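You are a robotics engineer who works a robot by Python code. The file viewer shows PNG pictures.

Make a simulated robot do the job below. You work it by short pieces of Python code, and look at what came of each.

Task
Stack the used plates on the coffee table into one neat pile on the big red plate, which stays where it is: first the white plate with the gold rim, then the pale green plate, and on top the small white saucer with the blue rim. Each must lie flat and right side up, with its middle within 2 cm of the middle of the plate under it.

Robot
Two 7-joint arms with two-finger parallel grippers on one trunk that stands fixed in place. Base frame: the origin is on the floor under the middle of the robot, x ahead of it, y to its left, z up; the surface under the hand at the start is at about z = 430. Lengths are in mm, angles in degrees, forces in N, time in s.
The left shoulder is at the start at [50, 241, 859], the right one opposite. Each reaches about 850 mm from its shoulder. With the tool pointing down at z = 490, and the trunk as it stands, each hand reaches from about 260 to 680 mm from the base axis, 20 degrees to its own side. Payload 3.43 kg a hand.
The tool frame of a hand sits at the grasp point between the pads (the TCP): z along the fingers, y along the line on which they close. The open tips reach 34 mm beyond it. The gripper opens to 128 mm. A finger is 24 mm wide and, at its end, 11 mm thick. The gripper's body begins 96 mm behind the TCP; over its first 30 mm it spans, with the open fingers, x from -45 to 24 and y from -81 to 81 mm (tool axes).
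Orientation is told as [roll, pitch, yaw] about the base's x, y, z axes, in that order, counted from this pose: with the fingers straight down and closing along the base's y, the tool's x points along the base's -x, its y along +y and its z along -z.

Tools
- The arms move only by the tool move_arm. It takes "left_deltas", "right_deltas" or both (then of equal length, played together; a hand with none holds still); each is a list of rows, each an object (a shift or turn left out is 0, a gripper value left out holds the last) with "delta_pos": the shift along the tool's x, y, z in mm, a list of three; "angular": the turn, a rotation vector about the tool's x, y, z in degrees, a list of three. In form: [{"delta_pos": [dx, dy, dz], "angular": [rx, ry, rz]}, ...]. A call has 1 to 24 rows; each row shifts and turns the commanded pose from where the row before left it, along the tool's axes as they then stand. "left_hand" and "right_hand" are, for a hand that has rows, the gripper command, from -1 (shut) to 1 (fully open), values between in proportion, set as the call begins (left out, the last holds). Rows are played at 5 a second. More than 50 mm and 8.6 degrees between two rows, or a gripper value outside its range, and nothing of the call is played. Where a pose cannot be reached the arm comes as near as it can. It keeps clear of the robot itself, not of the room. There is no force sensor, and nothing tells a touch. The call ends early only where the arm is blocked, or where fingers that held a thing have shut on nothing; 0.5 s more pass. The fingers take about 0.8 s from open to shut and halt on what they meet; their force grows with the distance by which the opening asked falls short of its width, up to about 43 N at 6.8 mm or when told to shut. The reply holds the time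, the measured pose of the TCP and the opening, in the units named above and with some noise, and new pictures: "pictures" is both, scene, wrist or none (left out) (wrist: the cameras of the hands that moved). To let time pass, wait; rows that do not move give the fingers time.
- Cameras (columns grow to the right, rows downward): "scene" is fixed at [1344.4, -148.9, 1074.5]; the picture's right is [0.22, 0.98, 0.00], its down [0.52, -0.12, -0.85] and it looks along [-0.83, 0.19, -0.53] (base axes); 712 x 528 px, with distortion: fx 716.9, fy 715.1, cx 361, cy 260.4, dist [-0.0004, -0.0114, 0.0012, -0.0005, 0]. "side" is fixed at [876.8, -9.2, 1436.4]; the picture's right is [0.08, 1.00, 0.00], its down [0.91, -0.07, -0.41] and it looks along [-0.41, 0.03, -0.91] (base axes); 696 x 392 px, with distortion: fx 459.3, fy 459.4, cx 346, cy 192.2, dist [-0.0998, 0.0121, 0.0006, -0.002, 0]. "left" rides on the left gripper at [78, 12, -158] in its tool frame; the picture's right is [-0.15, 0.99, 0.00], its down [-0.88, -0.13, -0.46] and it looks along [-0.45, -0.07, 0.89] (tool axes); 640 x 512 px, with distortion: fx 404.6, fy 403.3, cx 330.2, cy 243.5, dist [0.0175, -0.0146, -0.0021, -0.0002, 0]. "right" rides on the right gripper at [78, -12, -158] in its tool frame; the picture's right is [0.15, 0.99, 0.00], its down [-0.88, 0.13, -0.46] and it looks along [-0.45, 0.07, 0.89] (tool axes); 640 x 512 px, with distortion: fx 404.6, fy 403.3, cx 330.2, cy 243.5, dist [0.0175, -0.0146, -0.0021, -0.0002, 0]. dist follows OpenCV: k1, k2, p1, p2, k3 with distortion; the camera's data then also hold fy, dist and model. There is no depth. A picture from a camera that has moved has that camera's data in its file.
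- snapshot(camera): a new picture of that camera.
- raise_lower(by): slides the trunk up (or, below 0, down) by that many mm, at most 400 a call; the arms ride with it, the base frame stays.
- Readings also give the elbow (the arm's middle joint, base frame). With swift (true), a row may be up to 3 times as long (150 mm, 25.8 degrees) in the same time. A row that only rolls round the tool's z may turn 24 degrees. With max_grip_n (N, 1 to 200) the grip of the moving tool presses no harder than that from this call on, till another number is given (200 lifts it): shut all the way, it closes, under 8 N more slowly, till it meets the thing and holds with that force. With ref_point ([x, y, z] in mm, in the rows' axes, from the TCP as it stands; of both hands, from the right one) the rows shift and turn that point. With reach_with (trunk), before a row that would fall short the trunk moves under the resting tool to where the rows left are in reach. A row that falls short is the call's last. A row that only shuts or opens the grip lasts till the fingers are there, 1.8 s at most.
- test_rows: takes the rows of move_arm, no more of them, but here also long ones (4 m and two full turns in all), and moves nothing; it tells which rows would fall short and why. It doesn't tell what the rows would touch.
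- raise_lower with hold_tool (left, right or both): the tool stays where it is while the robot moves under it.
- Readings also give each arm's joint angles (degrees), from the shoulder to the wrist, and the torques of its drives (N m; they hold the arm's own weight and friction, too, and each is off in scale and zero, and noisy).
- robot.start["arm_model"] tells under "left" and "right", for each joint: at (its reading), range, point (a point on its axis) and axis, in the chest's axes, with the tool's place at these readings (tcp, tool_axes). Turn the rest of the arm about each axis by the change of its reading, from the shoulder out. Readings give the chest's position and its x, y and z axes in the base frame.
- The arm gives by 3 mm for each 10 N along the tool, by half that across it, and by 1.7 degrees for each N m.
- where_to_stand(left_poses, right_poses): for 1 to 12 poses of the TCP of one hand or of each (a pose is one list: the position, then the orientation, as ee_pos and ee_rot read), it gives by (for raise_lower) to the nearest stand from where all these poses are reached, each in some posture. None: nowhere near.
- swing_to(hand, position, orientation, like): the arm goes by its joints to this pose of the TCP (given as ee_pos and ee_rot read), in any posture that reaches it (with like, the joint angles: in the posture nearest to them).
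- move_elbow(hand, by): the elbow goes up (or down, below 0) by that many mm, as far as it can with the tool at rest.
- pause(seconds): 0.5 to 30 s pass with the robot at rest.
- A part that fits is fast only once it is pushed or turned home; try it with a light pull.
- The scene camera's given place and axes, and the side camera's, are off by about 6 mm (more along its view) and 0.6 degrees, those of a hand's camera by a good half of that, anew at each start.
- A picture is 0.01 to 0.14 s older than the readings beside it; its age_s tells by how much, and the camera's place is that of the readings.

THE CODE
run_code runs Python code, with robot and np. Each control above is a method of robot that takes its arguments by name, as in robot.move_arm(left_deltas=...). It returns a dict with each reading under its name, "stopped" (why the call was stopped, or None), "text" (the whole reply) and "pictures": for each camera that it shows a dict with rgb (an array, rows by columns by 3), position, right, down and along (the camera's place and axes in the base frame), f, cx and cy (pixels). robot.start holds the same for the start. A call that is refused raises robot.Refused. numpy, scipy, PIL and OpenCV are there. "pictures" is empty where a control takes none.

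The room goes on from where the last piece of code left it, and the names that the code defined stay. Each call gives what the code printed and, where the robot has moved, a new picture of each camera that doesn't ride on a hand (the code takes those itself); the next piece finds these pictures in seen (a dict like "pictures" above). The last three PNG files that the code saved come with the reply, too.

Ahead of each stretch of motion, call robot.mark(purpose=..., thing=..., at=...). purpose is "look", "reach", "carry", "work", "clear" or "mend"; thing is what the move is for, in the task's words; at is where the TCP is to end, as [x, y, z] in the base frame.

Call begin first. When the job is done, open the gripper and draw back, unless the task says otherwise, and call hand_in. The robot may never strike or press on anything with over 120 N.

Request:
begin()

```text
The code runs in /workdir/runs/start0.
clock: 0.0
left_ee_pos: [457.4, 215.1, 659.2]
left_ee_rot: [0.0, 0.0, 0.0]
left_opening: 128.0
left_joint angles: [66.8, 39.6, -52.1, 103.3, 76.5, -115.2, 54.7]
left_joint torques: [11.59, 1.23, 6.56, 1.95, -0.02, -0.13, -0.03]
left_elbow: [282.8, 425.9, 772.3]
right_ee_pos: [574.9, -181.3, 720.5]
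right_ee_rot: [-0.1, 0.0, 0.1]
right_opening: 127.9
right_joint angles: [92.2, 24.3, -74.0, 64.8, -95.5, 106.1, -140.0]
right_joint torques: [16.84, -0.03, 5.02, 0.97, 0.08, 0.01, 0.0]
right_elbow: [344.3, -349.0, 874.5]
trunk travel left (down, up): [-30.0, 371.0]
chest position: [0.0, -0.2, 859.2]
chest axes: [[1.0, 0.0, 0.0], [0.0, 1.0, 0.0], [0.0, 0.0, 1.0]]
at 0 s; pictures: scene, side
```

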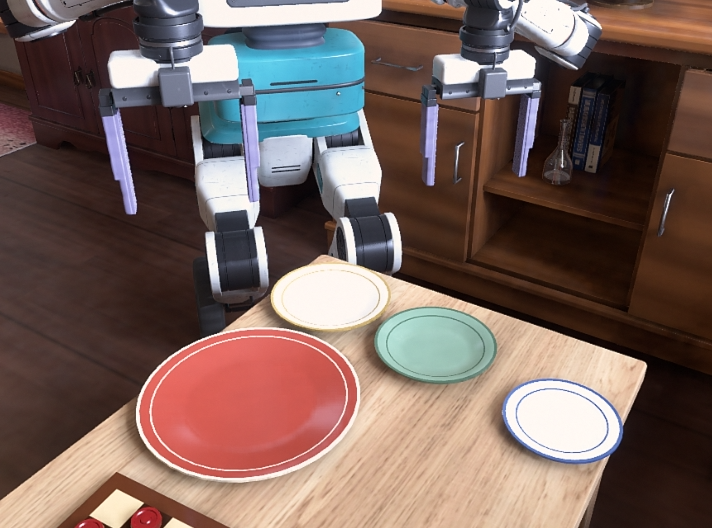

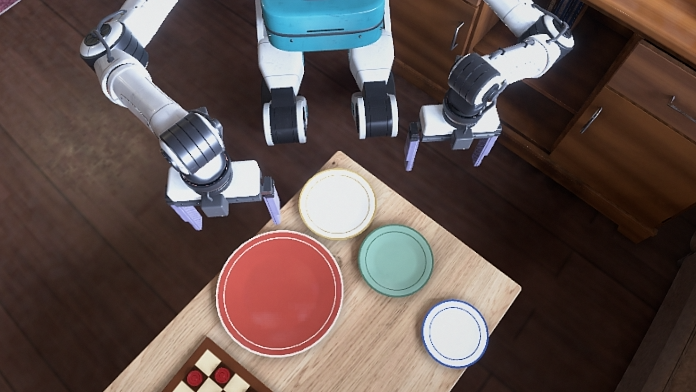

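```python
from PIL import Image
import cv2, json
print(robot.start.keys())
for k,v in robot.start['pictures'].items():
    print(k,{a:b for a,b in v.items() if a!='rgb'})
print(robot.start['arm_model'])
P={}
for c in ['scene','side','left','right']:
    r=robot.snapshot(camera=c)
    P[c]=r['pictures'][c]
    print(c,{a:b for a,b in P[c].items() if a!='rgb'})
    Image.fromarray(P[c]['rgb']).save(f'{c}0.png')
im=Image.fromarray(P['scene']['rgb']).crop((120,230,680,500)).resize((1680,810),Image.LANCZOS);im.save('a.png')
```

```text
dict_keys(['stopped', 'text', 'clock', 'left_ee_pos', 'left_ee_rot', 'left_opening', 'left_joint angles', 'left_joint torques', 'left_elbow', 'right_ee_pos', 'right_ee_rot', 'right_opening', 'right_joint angles', 'right_joint torques', 'right_elbow', 'trunk travel left (down, up)', 'chest position', 'chest axes', 'pictures', 'arm_model'])
scene {'position': array([1344.4, -148.9, 1074.5]), 'right': array([0.2187, 0.9758, 0.    ]), 'down': array([ 0.5164, -0.1158, -0.8485]), 'along': array([-0.8279,  0.1856, -0.5292]), 'f': 716.9, 'cx': 361.0, 'cy': 260.4, 'fy': 715.1, 'dist': array([-0.0004, -0.0114,  0.0012, -0.0005,  0.    ]), 'model': 'radial', 'age_s': 0.122}
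right {'position': array([ 496. , -192.9,  879.9]), 'right': array([-1.459e-01,  9.893e-01, -3.000e-04]), 'down': array([0.8808, 0.1301, 0.4552]), 'along': array([ 0.4504,  0.0662, -0.8904]), 'f': 404.6, 'cx': 330.2, 'cy': 243.5, 'fy': 403.3, 'dist': array([ 0.0175, -0.0146, -0.0021, -0.0002,  0.    ]), 'model': 'radial', 'age_s': 0.031}
left {'position': array([380.1, 226.9, 820.1]), 'right': array([1.464e-01, 9.892e-01, 6.000e-04]), 'down': array([ 0.8807, -0.1306,  0.4555]), 'along': array([ 0.4506, -0.0662, -0.8902]), 'f': 404.6, 'cx': 330.2, 'cy': 243.5, 'fy': 403.3, 'dist': array([ 0.0175, -0.0146, -0.0021, -0.0002,  0.    ]), 'model': 'radial', 'age_s': 0.044}
side {'position': array([ 876.8,   -9.2, 1436.4]), 'right': array([0.0766, 0.9971, 0.    ]), 'down': array([ 0.908 , -0.0698, -0.4131]), 'along': array([-0.4119,  0.0317, -0.9107]), 'f': 459.3, 'cx': 346.0, 'cy': 192.2, 'fy': 459.4, 'dist': array([-0.0998,  0.0121,  0.0006, -0.002 ,  0.    ]), 'model': 'radial', 'age_s': 0.092}
{'left': {'at': [66.76, 39.61, -52.14, 103.26, 76.45, -115.17, 54.66], 'range': [[-66.0, 170.0], [-23.0, 147.0], [-147.0, 147.0], [2.0, 144.0], [-164.0, 164.0], [-115.0, 115.0], [-172.0, 172.0]], 'point': [[50.0, 176.8, 0.0], [50.0, 241.2, 0.0], [115.8, 300.4, -28.3], [283.5, 426.6, -86.9], [350.8, 365.4, -50.3], [457.6, 214.8, 36.4], [457.6, 214.8, -18.6]], 'axis': [[0.0, -1.0, 0.0], [0.3945, 0.0, 0.9189], [-0.7079, -0.6376, 0.3039], [0.0481, -0.4728, -0.8799], [-0.5236, 0.7383, -0.4253], [-0.8157, -0.5785, 0.0], [0.0, 0.0, 1.0]], 'slides': [False, False, False, False, False, False, False], 'tcp': [457.6, 214.8, -199.6], 'tool_axes': [[-1.0, -0.0001, 0.0], [-0.0001, 1.0, 0.0], [0.0, 0.0, -1.0]]}, 'right': {'at': [92.16, 24.34, -74.02, 64.82, -95.52, 106.06, -140.03], 'range': [[-66.0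, 170.0], [-23.0, 147.0], [-147.0, 147.0], [2.0, 144.0], [-164.0, 164.0], [-115.0, 115.0], [-172.0, 172.0]], 'point': [[50.0, -176.7, 0.0], [50.0, -241.1, 0.0], [134.7, -279.5, 3.2], [340.0, -351.4, 16.4], [423.8, -307.1, 41.2], [574.1, -181.1, 97.7], [574.1, -181.1, 42.7]], 'axis': [[0.0, -1.0, 0.0], [0.0376, 0.0, -0.9993], [0.9105, -0.4122, 0.0343], [-0.1495, -0.2508, 0.9564], [0.7364, 0.6173, 0.277], [-0.6424, 0.7664, -0.0001], [0.0003, 0.0001, -1.0]], 'slides': [False, False, False, False, False, False, False], 'tcp': [574.1, -181.1, -138.3], 'tool_axes': [[-1.0, 0.0001, -0.0003], [0.0001, 1.0, 0.0001], [0.0003, 0.0001, -1.0]]}}
scene {'position': array([1344.4, -148.9, 1074.5]), 'right': array([0.2187, 0.9758, 0.    ]), 'down': array([ 0.5164, -0.1158, -0.8485]), 'along': array([-0.8279,  0.1856, -0.5292]), 'f': 716.9, 'cx': 361.0, 'cy': 260.4, 'fy': 715.1, 'dist': array([-0.0004, -0.0114,  0.0012, -0.0005,  0.    ]), 'model': 'radial', 'age_s': 0.122}
side {'position': array([ 876.8,   -9.2, 1436.4]), 'right': array([0.0766, 0.9971, 0.    ]), 'down': array([ 0.908 , -0.0698, -0.4131]), 'along': array([-0.4119,  0.0317, -0.9107]), 'f': 459.3, 'cx': 346.0, 'cy': 192.2, 'fy': 459.4, 'dist': array([-0.0998,  0.0121,  0.0006, -0.002 ,  0.    ]), 'model': 'radial', 'age_s': 0.092}
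left {'position': array([380.1, 226.9, 820.1]), 'right': array([1.464e-01, 9.892e-01, 6.000e-04]), 'down': array([ 0.8807, -0.1306,  0.4555]), 'along': array([ 0.4506, -0.0662, -0.8902]), 'f': 404.6, 'cx': 330.2, 'cy': 243.5, 'fy': 403.3, 'dist': array([ 0.0175, -0.0146, -0.0021, -0.0002,  0.    ]), 'model': 'radial', 'age_s': 0.044}
right {'position': array([ 496. , -192.9,  879.9]), 'right': array([-1.459e-01,  9.893e-01, -3.000e-04]), 'down': array([0.8808, 0.1301, 0.4552]), 'along': array([ 0.4504,  0.0662, -0.8904]), 'f': 404.6, 'cx': 330.2, 'cy': 243.5, 'fy': 403.3, 'dist': array([ 0.0175, -0.0146, -0.0021, -0.0002,  0.    ]), 'model': 'radial', 'age_s': 0.031}
at 0 s; pictures: left0.png, right0.png, a.png
```

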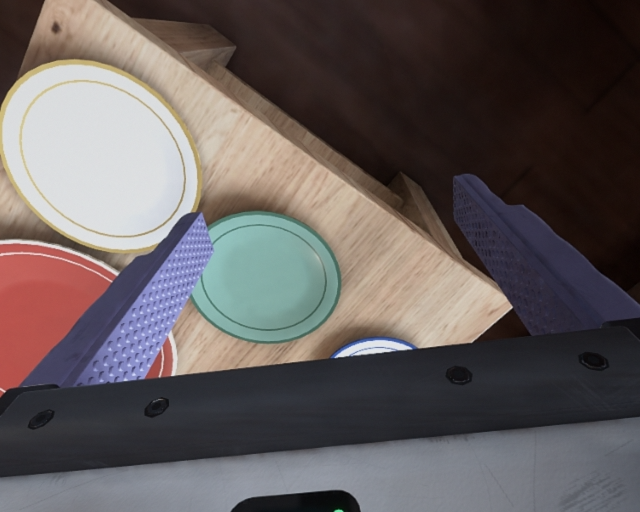

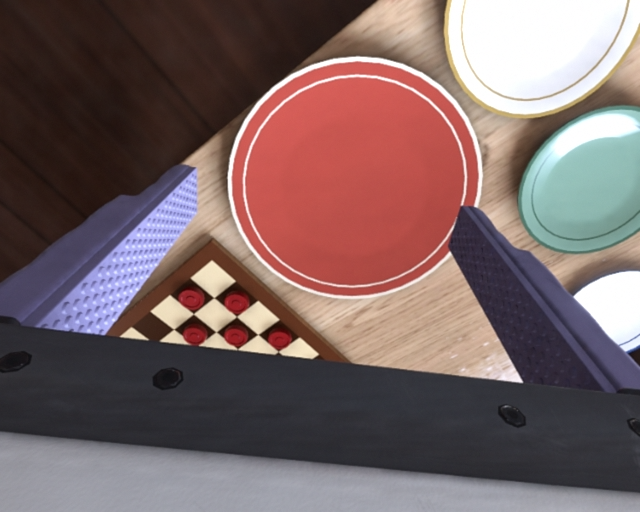

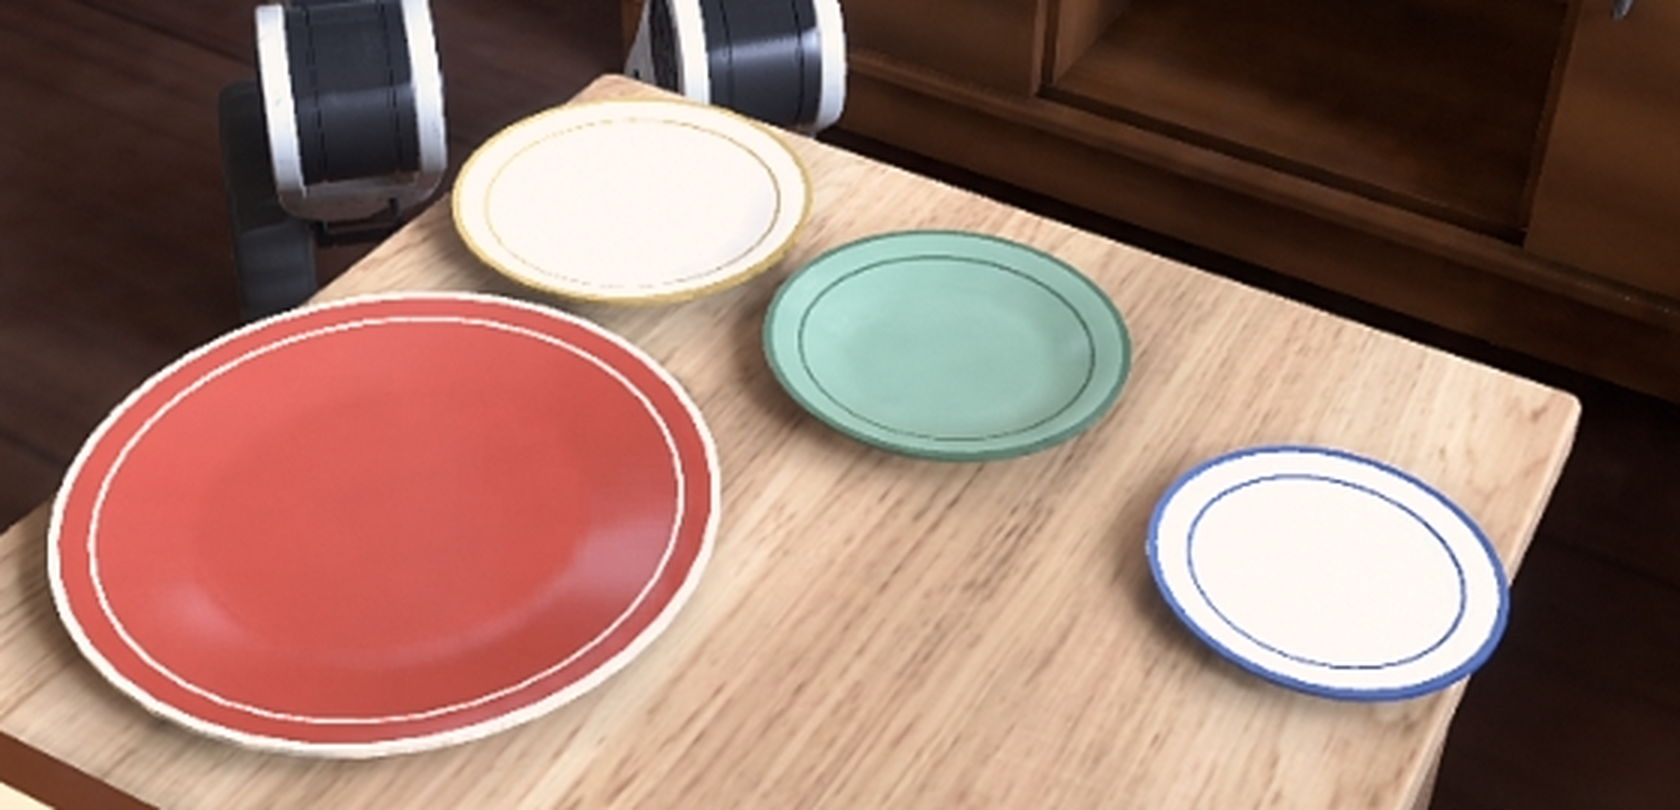

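```python
from scipy.optimize import least_squares
from scipy.spatial.transform import Rotation as Rot
from scipy import ndimage as ndi
def camR(c):
    R=np.array([c['right'],c['down'],c['along']],float)
    u,s,vt=np.linalg.svd(R); return u@vt
def K(c): return np.array([[c['f'],0,c['cx']],[0,c.get('fy',c['f']),c['cy']],[0,0,1.]])
def proj(c,X):
    X=np.atleast_2d(np.array(X,float)); Y=(X-c['position'])@camR(c).T
    uv,_=cv2.projectPoints(Y.reshape(-1,1,3),np.zeros(3),np.zeros(3),K(c),np.array(c['dist'],float)); return uv.reshape(-1,2)
def rays(c,uv):
    uv=np.atleast_2d(np.array(uv,float)); n=cv2.undistortPoints(uv.reshape(-1,1,2),K(c),np.array(c['dist'],float)).reshape(-1,2)
    d=np.c_[n,np.ones(len(n))]@camR(c); return d/np.linalg.norm(d,axis=1)[:,None]
def onz(c,uv,z):
    d=rays(c,uv); t=(z-c['position'][2])/d[:,2]; return c['position']+d*t[:,None]
def tri(obs):
    A=np.zeros((3,3));b=np.zeros(3)
    for c,uv in obs:
        d=rays(c,uv)[0];M=np.eye(3)-np.outer(d,d);A+=M;b+=M@c['position']
    X=np.linalg.solve(A,b); return X,[np.round(proj(c,X)[0]-uv,1) for c,uv in obs]
print('corner L',tri([(P['scene'],(647,363)),(P['side'],(522,288)),(P['left'],(514,305))]))
print('corner near',tri([(P['scene'],(323,254)),(P['side'],(339,150))]))
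for n,a,b in [('red',(248,400),(280,293)),('gold',(331,296),(337,204)),('green',(436,344),(395,260)),('blue',(562,419),(455,333))]:
    print(n,tri([(P['scene'],a),(P['side'],b)]))
for n,a,b in [('red',(216,293),(344,293)),('gold',(298,204),(376,204)),('green',(358,260),(433,260)),('blue',(422,333),(489,333))]:
    print(n,np.linalg.norm(np.diff(onz(P['side'],[a,b],450),axis=0)))
Image.fromarray(P['side']['rgb']).crop((190,130,540,392)).resize((1400,1048),Image.LANCZOS).save('a.png')
Image.fromarray(P['left']['rgb']).crop((0,0,540,392)).resize((1620,1176),Image.LANCZOS).save('b.png')
Image.fromarray(P['right']['rgb']).crop((200,0,640,392)).resize((1320,1176),Image.LANCZOS).save('c.png')
```

```text
corner L (array([687.80201026, 399.55839113, 433.38148041]), [array([-1.1,  0.2]), array([-0.1,  0.2]), array([1.7, 0.3])])
corner near (array([305.68252251,  17.11369948, 432.65113942]), [array([0., 0.]), array([-0., -0.])])
red (array([ 656.33944949, -137.99182623,  446.17050036]), [array([2. , 0.2]), array([-1.2, -0.1])])
gold (array([459.9929009 ,   2.22335608, 451.72060952]), [array([-0.2, -0. ]), array([0.2, 0. ])])
green (array([604.01040313, 122.1755935 , 450.09302444]), [array([-1., -0.]), array([0.6, 0.1])])
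blue (array([771.5074644 , 230.88868847, 444.65384221]), [array([-0.8, -0. ]), array([0.4, 0.1])])
red 277.2971731498309
gold 181.93899070393053
green 166.95052757420095
blue 142.50788019255157
at 0 s; pictures: a.png, b.png, c.png
```

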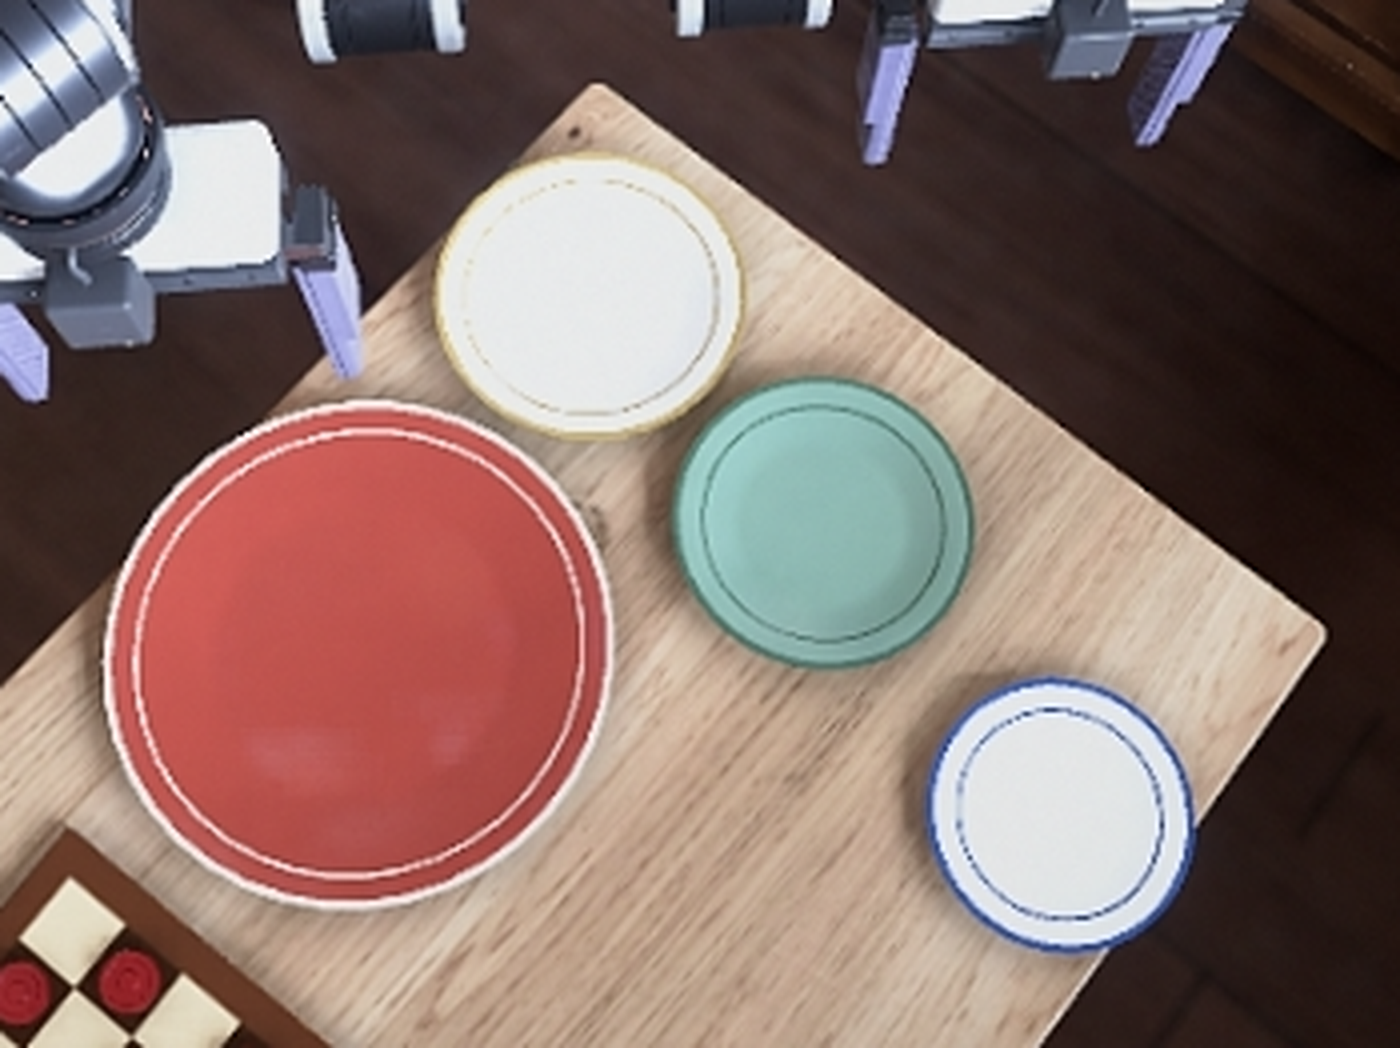

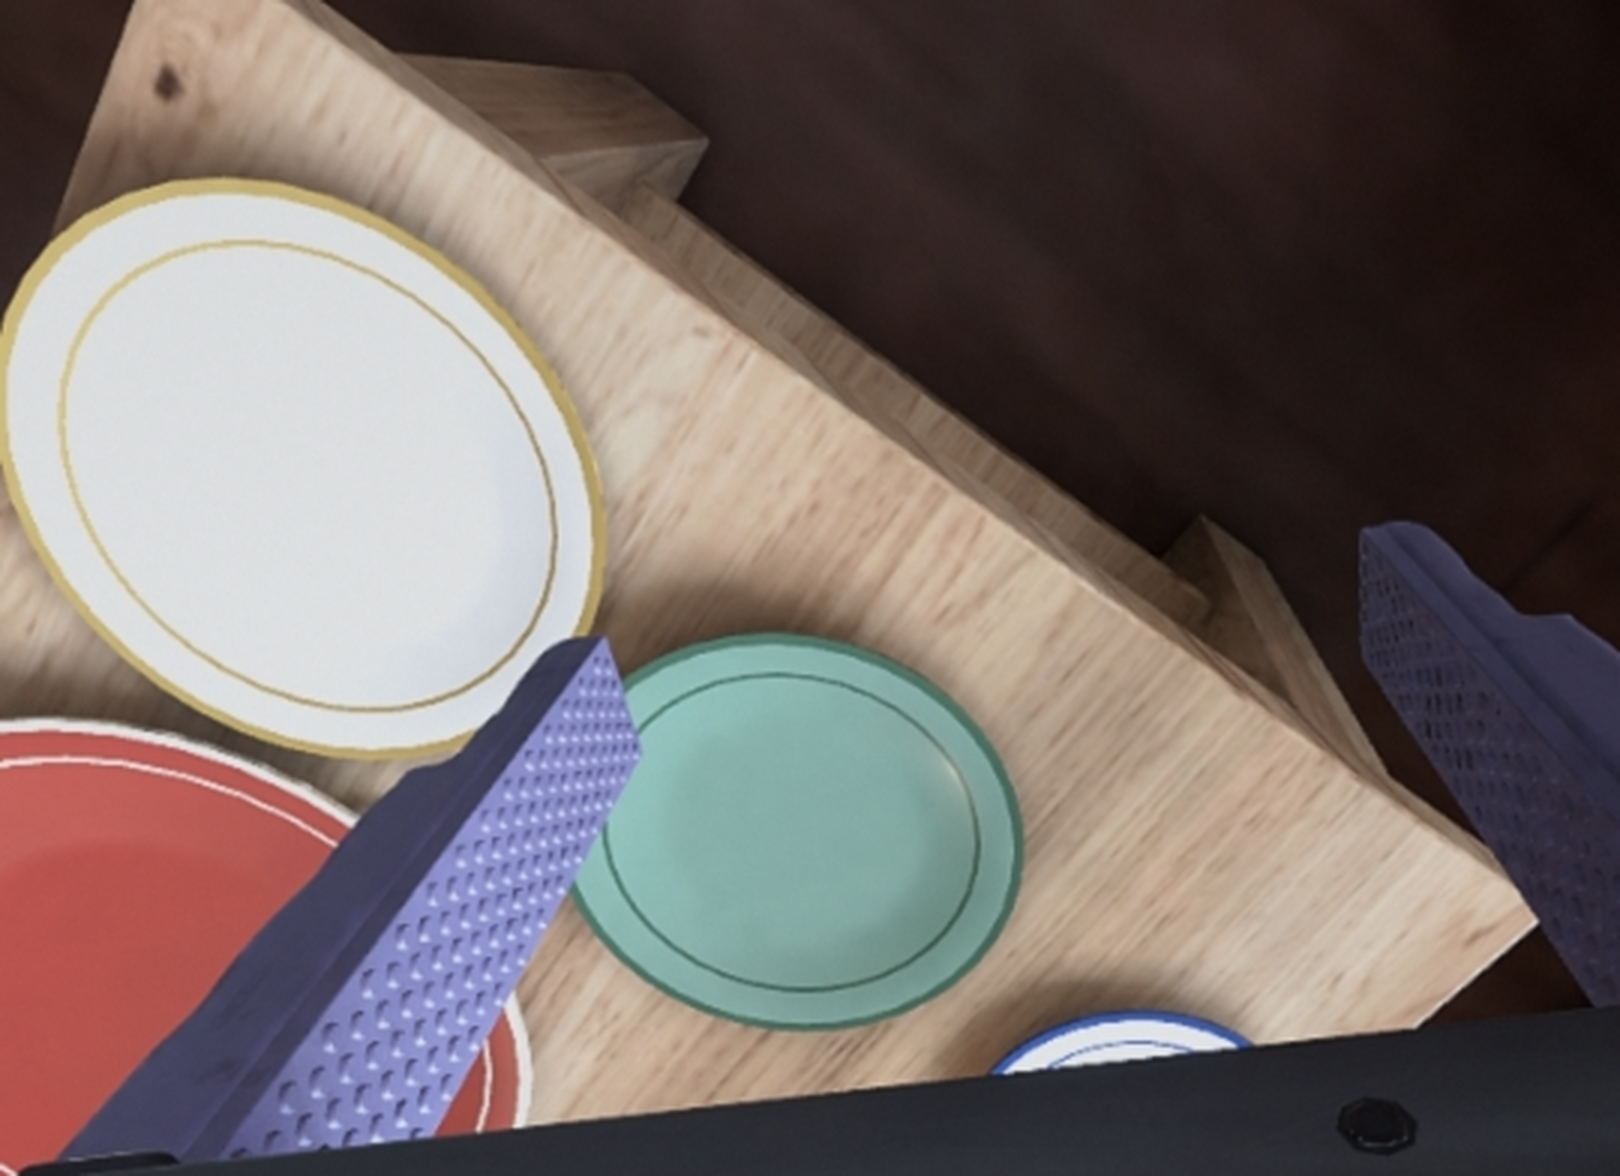

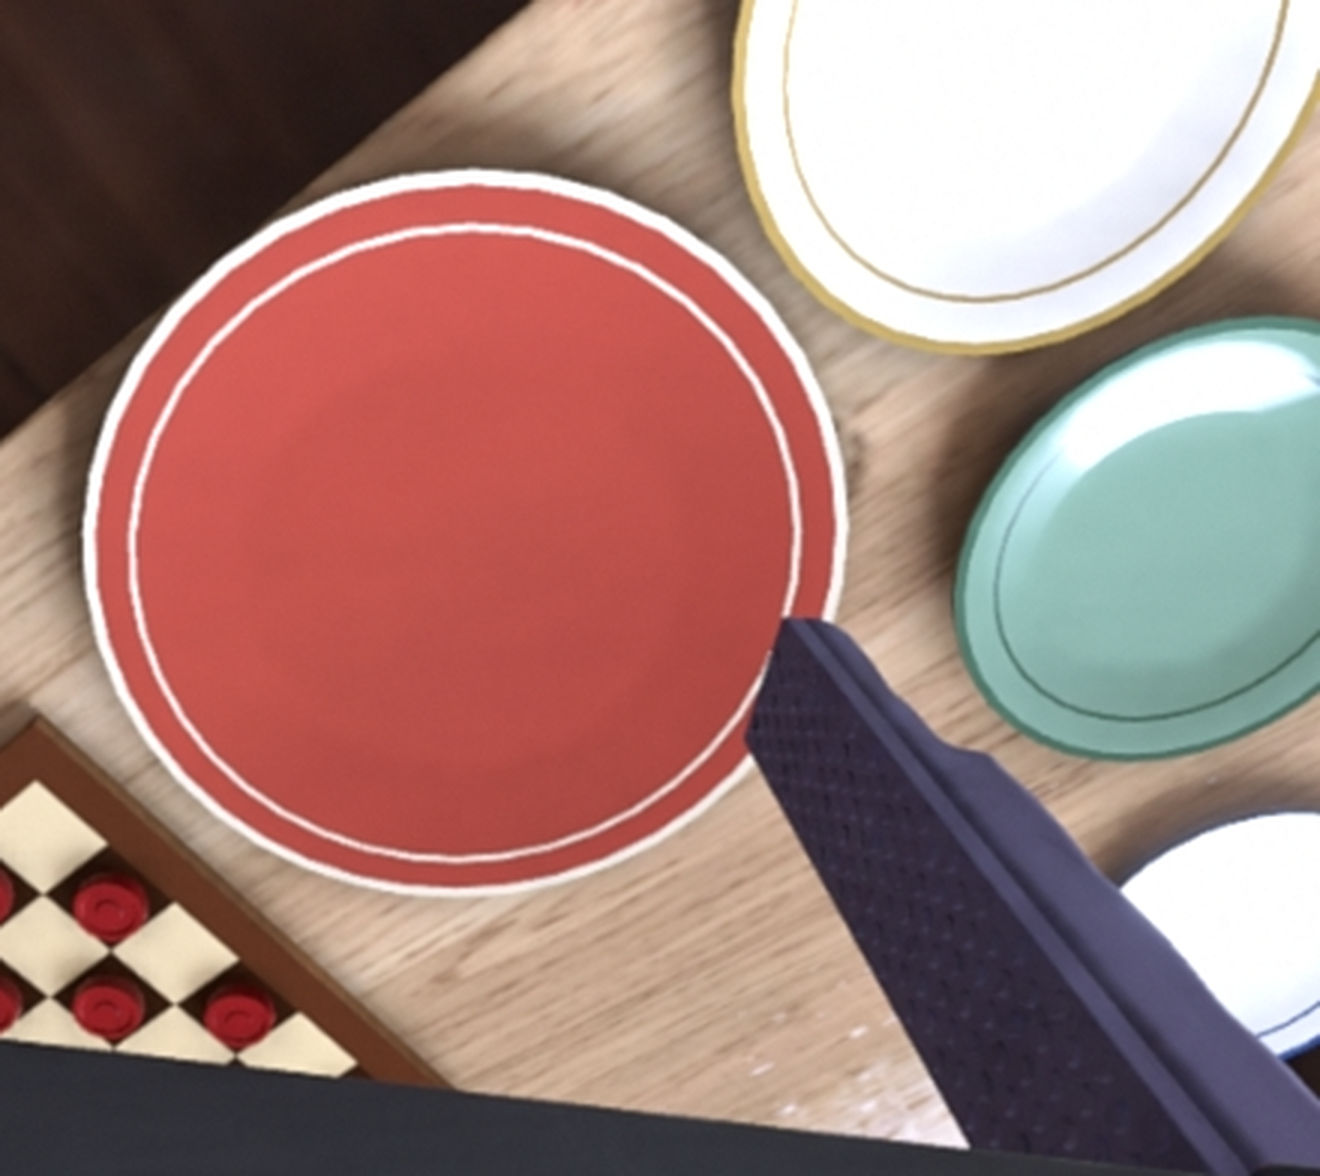

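```python
# average several snapshots to cut noise
def avgsnap(cam,n=6):
    L=[robot.snapshot(camera=cam)['pictures'][cam] for i in range(n)]
    c=dict(L[0]); c['rgb']=np.mean([l['rgb'].astype(float) for l in L],axis=0)
    for k in ['position','right','down','along']: c[k]=np.mean([l[k] for l in L],axis=0)
    return c
P={k:avgsnap(k) for k in ['scene','side','left','right']}
def circ(cx,cy,z,r,th): return np.c_[cx+r*np.cos(th),cy+r*np.sin(th),z+0*th]
def samp(c,uv):
    return np.stack([ndi.map_coordinates(c['rgb'][...,k].astype(float),[uv[:,1],uv[:,0]],order=1,cval=0) for k in range(3)],-1)
def unwrap(c,pl,r0,r1,step=.25,nth=360):
    th=np.linspace(0,2*np.pi,nth,endpoint=False); rs=np.arange(r0,r1,step)
    T,Rr=np.meshgrid(th,rs)
    X=np.c_[pl[0]+Rr.ravel()*np.cos(T.ravel()),pl[1]+Rr.ravel()*np.sin(T.ravel()),np.full(T.size,pl[2])]
    return samp(c,proj(c,X)).reshape(len(rs),nth,3),th,rs
pl={'red':[651,-139,452,138],'gold':[457,2,453,90],'green':[602,121,452,82],'blue':[770,229,449,70]}
rowsI=[]
for n,p in pl.items():
    rowsI.append(np.concatenate([unwrap(P[k],p,p[3]-45,p[3]+15)[0] for k in P],1))
Image.fromarray(np.concatenate(rowsI,0).clip(0,255).astype('uint8')).save('a.png')
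for k in P: print(k,P[k]['position'])
```

```text
scene [1344.4 -148.9 1074.5]
side [ 876.8   -9.2 1436.4]
left [380.1 226.9 820.1]
right [ 496.  -192.9  879.9]
at 0 s; pictures: a.png
```

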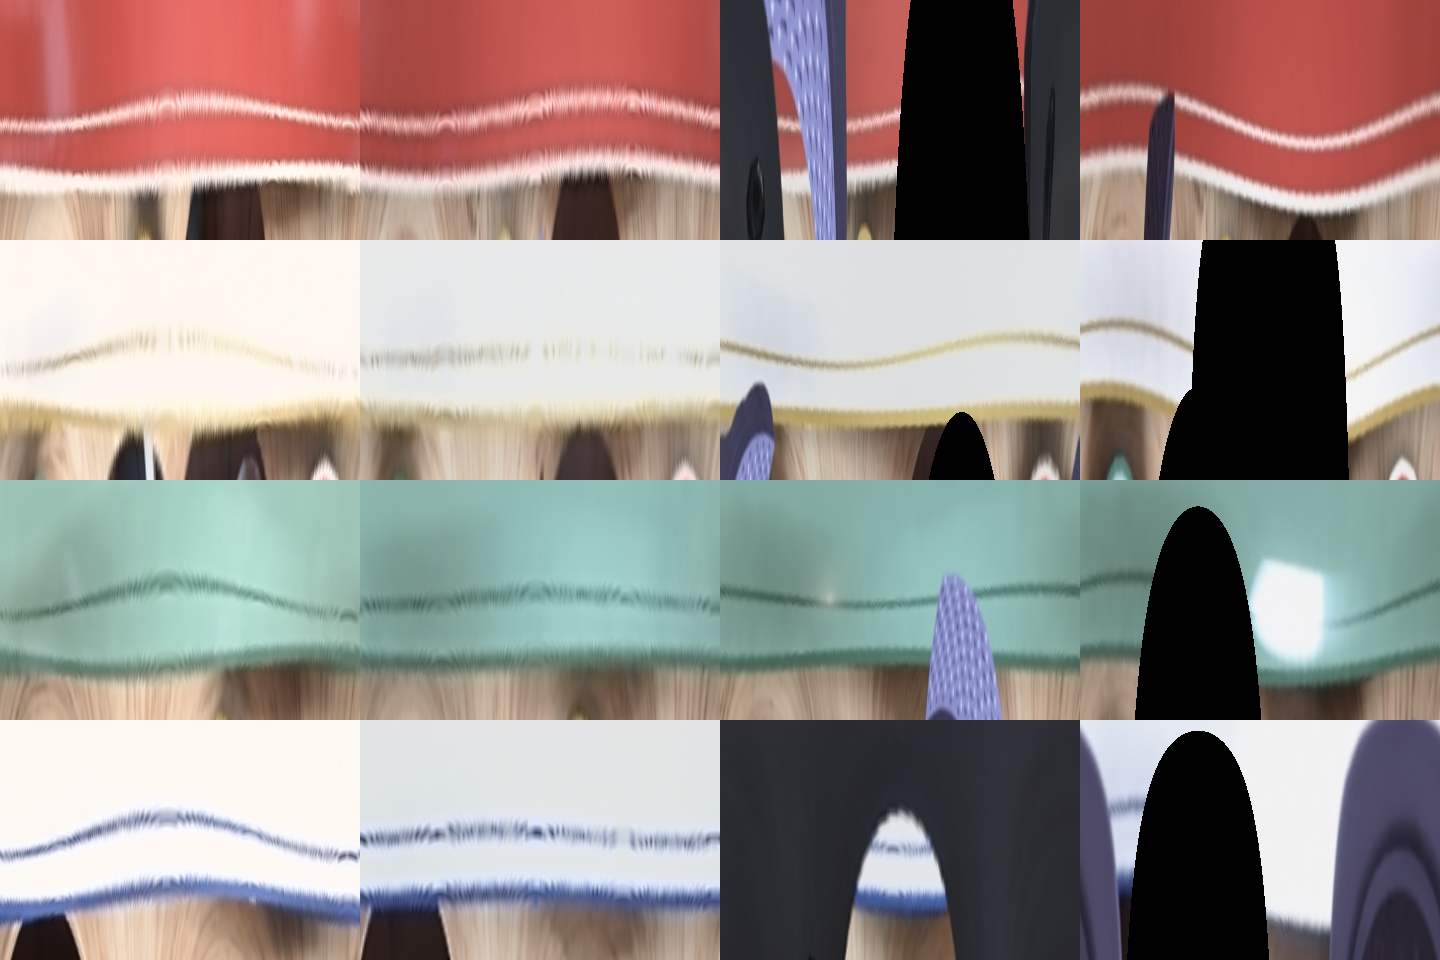

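```python
def sig(n,U):
    if n=='red': return U[...,1]            # rings bright
    if n=='gold': return -U[...,2]
    if n=='green': return -U[...,1]
    if n=='blue': return -U[...,0]
def valid_col(n,v):
    r,g,b=v
    if n=='red': return r>140 and r-g>55
    if n in('gold','blue'): return min(v)>175
    if n=='green': return g-r>18 and g>120 and g>=b-6
def feats(c,n,p,nth=180,win=9):
    U,th,rs=unwrap(c,p,p[3]-45,p[3]+15,nth=nth*3)
    U=ndi.uniform_filter1d(U,3,axis=1,mode='wrap')[:,::3];th=th[::3]
    S=sig(n,U); L=[];E=[]
    ridge=ndi.gaussian_filter1d(S,2,axis=0)-ndi.gaussian_filter1d(S,10,axis=0)
    G=ndi.gaussian_filter1d(S,2,axis=0,order=1)
    for j,t in enumerate(th):
        m=np.where(abs(rs-(p[3]-16.5))<win-1)[0]; i=m[np.argmax(ridge[m,j])]
        if ridge[i,j]<5 or not valid_col(n,U[i-20,j]) or not valid_col(n,U[i+20,j]): continue
        L.append([p[0]+rs[i]*np.cos(t),p[1]+rs[i]*np.sin(t),p[2]])
        m=np.where((rs>rs[i]+5)&(rs<rs[i]+21))[0]
        g=G[m,j]; pk=[k for k in range(1,len(g)-1) if g[k]>=g[k-1] and g[k]>g[k+1] and g[k]>max(2.5,.4*g.max())]
        if not pk: continue
        i=m[pk[0]]
        if not valid_col(n,U[i-14,j]): continue
        E.append([p[0]+rs[i]*np.cos(t),p[1]+rs[i]*np.sin(t),p[2]])
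    return (proj(c,L) if L else np.zeros((0,2))),(proj(c,E) if E else np.zeros((0,2)))
F={}
for n,p in pl.items():
    for k in P:
        pp=list(p)
        if k=='right': pp[0]-=4;pp[1]-=4
        F[n,k]=feats(P[k],n,pp)
        print(n,k,[len(a) for a in F[n,k]])
# table edges
def edgepts(c,a,b,n=30,w=5):
    a=np.array(a,float);b=np.array(b,float);d=(b-a)/np.linalg.norm(b-a);nn=np.array([-d[1],d[0]]);out=[]
    s=np.arange(-w,w,.1)
    for t in np.linspace(0,1,n):
        q=a+(b-a)*t; v=sum(samp(c,q+d*o+s[:,None]*nn).sum(1) for o in(-1,0,1)); g=abs(ndi.gaussian_filter1d(v,5,order=1)); out.append(q+s[np.argmax(g)]*nn)
    return np.array(out)
TE={('A','scene'):np.r_[edgepts(P['scene'],(5,497),(130,401)),edgepts(P['scene'],(230,324),(266,297),10)],
    ('B','scene'):edgepts(P['scene'],(410,283),(635,358)),
    ('A','side'):np.r_[edgepts(P['side'],(108,387),(212,281)),edgepts(P['side'],(318,170),(333,154),6)],
    ('B','side'):edgepts(P['side'],(346,155),(514,282)),
    ('C','side'):np.r_[edgepts(P['side'],(517,296),(494,329),10),edgepts(P['side'],(464,372),(453,388),5)],
    ('A','right'):np.r_[edgepts(P['right'],(370,5),(305,60)),edgepts(P['right'],(240,116),(192,155),12)]}
cams=list(P)
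def adj(c,v):
    d=dict(c);R=camR(c)@Rot.from_rotvec(np.radians(v[3:])).as_matrix().T
    d['position']=c['position']+v[:3];d['right'],d['down'],d['along']=R;return d
pts=[{'side':(190+574/4-.5,130+132/4-.5),'left':(167/3-.5,83/3-.5)},
     {'side':(190+71/4-.5,130+877/4-.5),'right':(200+37/3-.5,781/3-.5),'scene':(117,489)},
     {'side':(190+76/4-.5,130+986/4-.5),'right':(200+45/3-.5,893/3-.5)},
     {'side':(190+184/4-.5,130+974/4-.5),'right':(200+176/3-.5,903/3-.5),'scene':(172.5,517.5)}]
names=list(pl)
def unpack(x):
    C={k:adj(P[k],x[6*i:6*i+6]) for i,k in enumerate(cams)}
    PL={n:x[24+6*i:30+6*i] for i,n in enumerate(names)}
    return C,PL,x[48:]
def res(x):
    C,PL,T=unpack(x);r=[]
    for i,k in enumerate(cams):
        s=1 if i<2 else .55
        r+=[x[6*i:6*i+3]/(4*s),x[6*i+3:6*i+6]/(.35*s)]
    for (n,k),(L,E) in F.items():
        p=PL[n]
        for uv,z,rad in((L,p[4],p[5]),(E,p[2],p[3])):
            if len(uv)<5: continue
            X=onz(C[k],uv,z);mmpx=np.linalg.norm(X-C[k]['position'],axis=1)/C[k]['f']
            e=(np.hypot(X[:,0]-p[0],X[:,1]-p[1])-rad)/mmpx/.4
            r.append(np.sign(e)*np.sqrt(np.log1p(e*e))*.5)
    a=T[3];u=np.array([np.cos(a),np.sin(a)]);v=np.array([np.sin(a),-np.cos(a)])
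    for (e,k),uv in TE.items():
        X=onz(C[k],uv,T[2])[:,:2]-T[:2]
        r.append({'A':X@u,'B':X@v,'C':X@u-T[4]}[e]/2.)
    for q in pts:
        X,er=tri([(C[k],uv) for k,uv in q.items()])
        r+= [(proj(C[k],X)[0]-uv)/.7 for k,uv in q.items()]
    return np.concatenate(r)
x0=np.r_[np.zeros(24),np.concatenate([[p[0],p[1],p[2],p[3]-3,p[2]-5,p[3]-16] for p in pl.values()]),[303,17,432,np.pi/4,545]]
S=least_squares(res,x0,x_scale='jac')
np.set_printoptions(precision=2,suppress=True,linewidth=150)
C,PL,T=unpack(S.x);print(S.x[:24].reshape(4,6));print(PL,T,np.degrees(T[3]),S.cost)
sd=np.sqrt(np.diag(np.linalg.inv(S.jac.T@S.jac)));print(sd[24:])
for q in pts: print(tri([(C[k],uv) for k,uv in q.items()]))
rowsI=[]
for n,p in PL.items():
    rowsI.append(np.concatenate([unwrap(C[k],p,p[3]-45,p[3]+14.9)[0] for k in P],1))
Image.fromarray(np.concatenate(rowsI,0).clip(0,255).astype('uint8')).save('a.png')
```

```text
red scene [180, 180]
red side [180, 180]
red left [34, 32]
red right [168, 167]
gold scene [159, 143]
gold side [139, 139]
gold left [180, 180]
gold right [99, 99]
green scene [180, 178]
green side [180, 180]
green left [155, 154]
green right [86, 86]
blue scene [180, 180]
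blue side [180, 180]
blue left [10, 10]
blue right [12, 12]
[[-1.75 -4.76 -2.9  -0.01  0.18 -0.11]
 [-0.98 -0.24  5.8  -0.25 -0.04 -0.13]
 [-2.02 -0.93  2.95 -0.19 -0.03 -0.1 ]
 [ 2.85  2.44 -3.83  0.03 -0.26  0.2 ]]
{'red': array([ 650.63, -141.09,  454.5 ,  134.32,  451.9 ,  121.67]), 'gold': array([454.35,  -0.97, 454.57,  87.2 , 450.53,  74.18]), 'green': array([601.56, 118.21, 454.6 ,  80.21, 450.21,  67.24]), 'blue': array([770.43, 225.52, 448.59,  67.49, 446.26,  54.41])} [300.63  13.06 433.68   0.79 544.99] 45.027192422345124 118.10653953278907
[1.46 1.5  2.17 0.46 2.17 0.41 1.51 1.45 2.16 0.3  2.17 0.25 1.45 1.49 2.17 0.27 2.18 0.23 1.61 1.66 2.19 0.24 2.2  0.2  1.8  1.65 2.25 0.   1.94]
(array([338.06,  -3.48, 434.82]), [array([0. , 0.1]), array([-0.2, -0.2])])
(array([ 762.37, -296.52,  446.48]), [array([0., 0.]), array([ 0.3, -0. ]), array([-0.3, -0.1])])
(array([ 817.29, -292.4 ,  447.03]), [array([-0.,  0.]), array([ 0., -0.])])
(array([ 814.6 , -236.83,  446.51]), [array([-0.2, -0.1]), array([0., 0.]), array([0.3, 0.1])])
at 0 s; pictures: a.png
```

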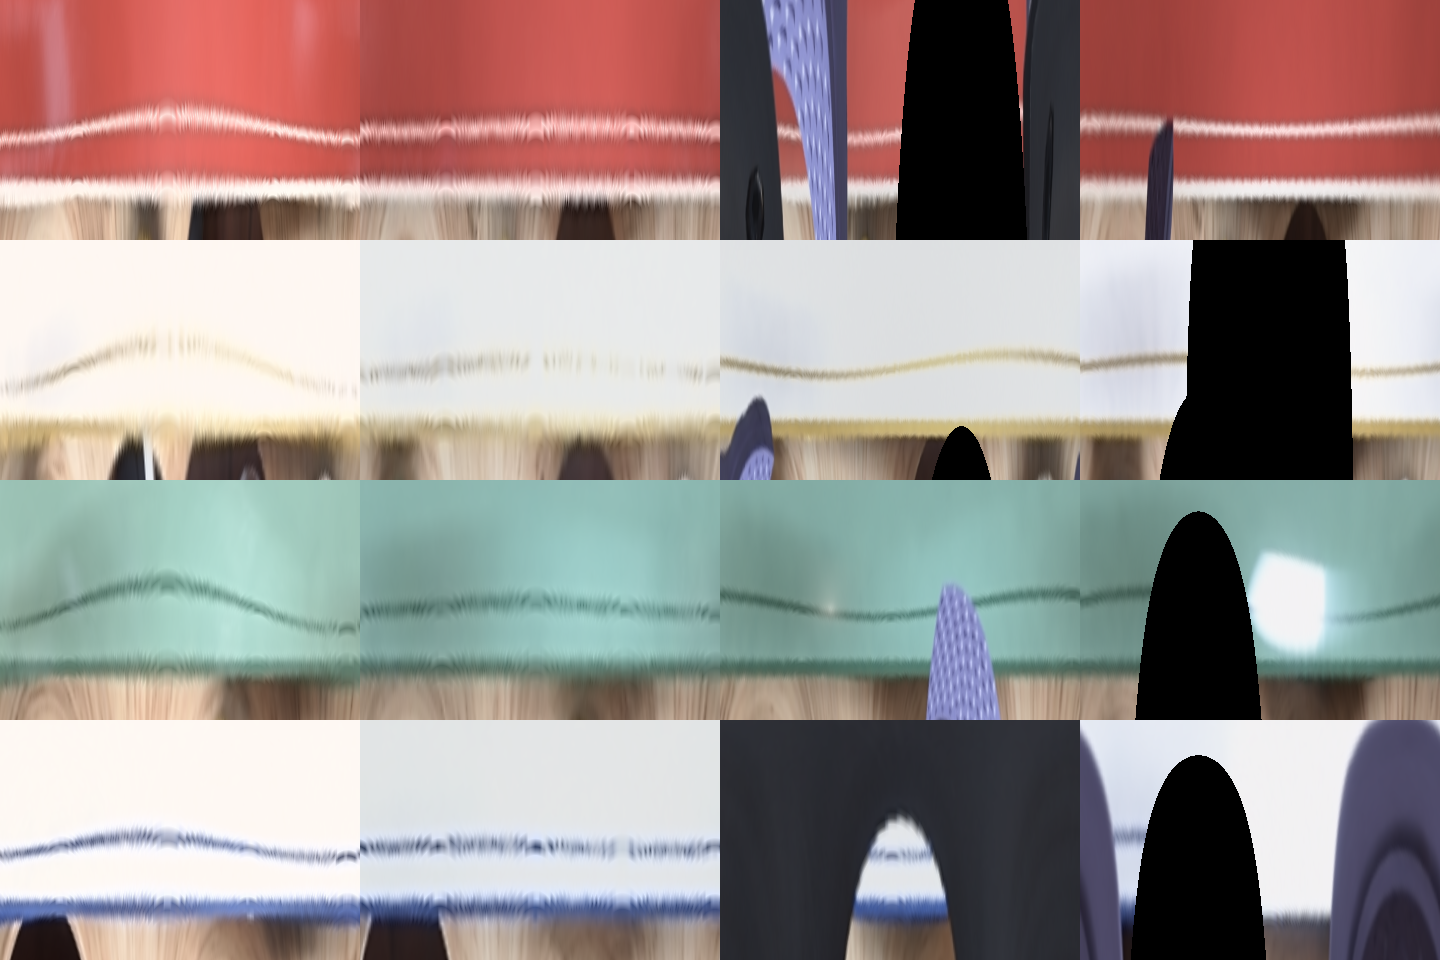

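```python
from PIL import ImageDraw
R0=np.diag([-1.,1,-1])
def Rof(rpy): return Rot.from_euler('xyz',rpy,degrees=True).as_matrix()@R0
def rpyof(R): return Rot.from_matrix(R@R0).as_euler('xyz',degrees=True)
def rect(c,o,ea,eb,ar,br,s=5,grid=10):
    a=np.arange(ar[0],ar[1],1/s);b=np.arange(br[0],br[1],1/s);A,B=np.meshgrid(a,b)
    X=o+A.reshape(-1,1)*ea+B.reshape(-1,1)*eb
    im=Image.fromarray(samp(c,proj(c,X)).reshape(len(b),len(a),3).clip(0,255).astype('uint8'));d=ImageDraw.Draw(im,'RGBA')
    for v in range(int(np.ceil(ar[0]/grid))*grid,int(ar[1]),grid): d.line([((v-ar[0])*s,0),((v-ar[0])*s,im.height)],fill=(255,255,0,60));d.text(((v-ar[0])*s+2,2),str(v),fill=(0,255,0))
    for v in range(int(np.ceil(br[0]/grid))*grid,int(br[1]),grid): d.line([(0,(v-br[0])*s),(im.width,(v-br[0])*s)],fill=(255,255,0,60));d.text((2,(v-br[0])*s+2),str(v),fill=(0,255,0))
    return im
st=robot.start
Rr=Rof(st['right_ee_rot']);o=np.array(st['right_ee_pos'])
rect(C['scene'],o-12*Rr[:,0],Rr[:,1],Rr[:,2],(-110,110),(-200,50)).save('a.png')
Rl=Rof(st['left_ee_rot']);o=np.array(st['left_ee_pos'])
rect(C['scene'],o-12*Rl[:,0],Rl[:,1],Rl[:,2],(-110,110),(-200,50)).save('b.png')
Image.fromarray(P['scene']['rgb'].astype('uint8')).crop((480,360,660,490)).resize((1440,1040),Image.BICUBIC).save('c.png')
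```

```text
at 0 s; pictures: a.png, b.png, c.png
```

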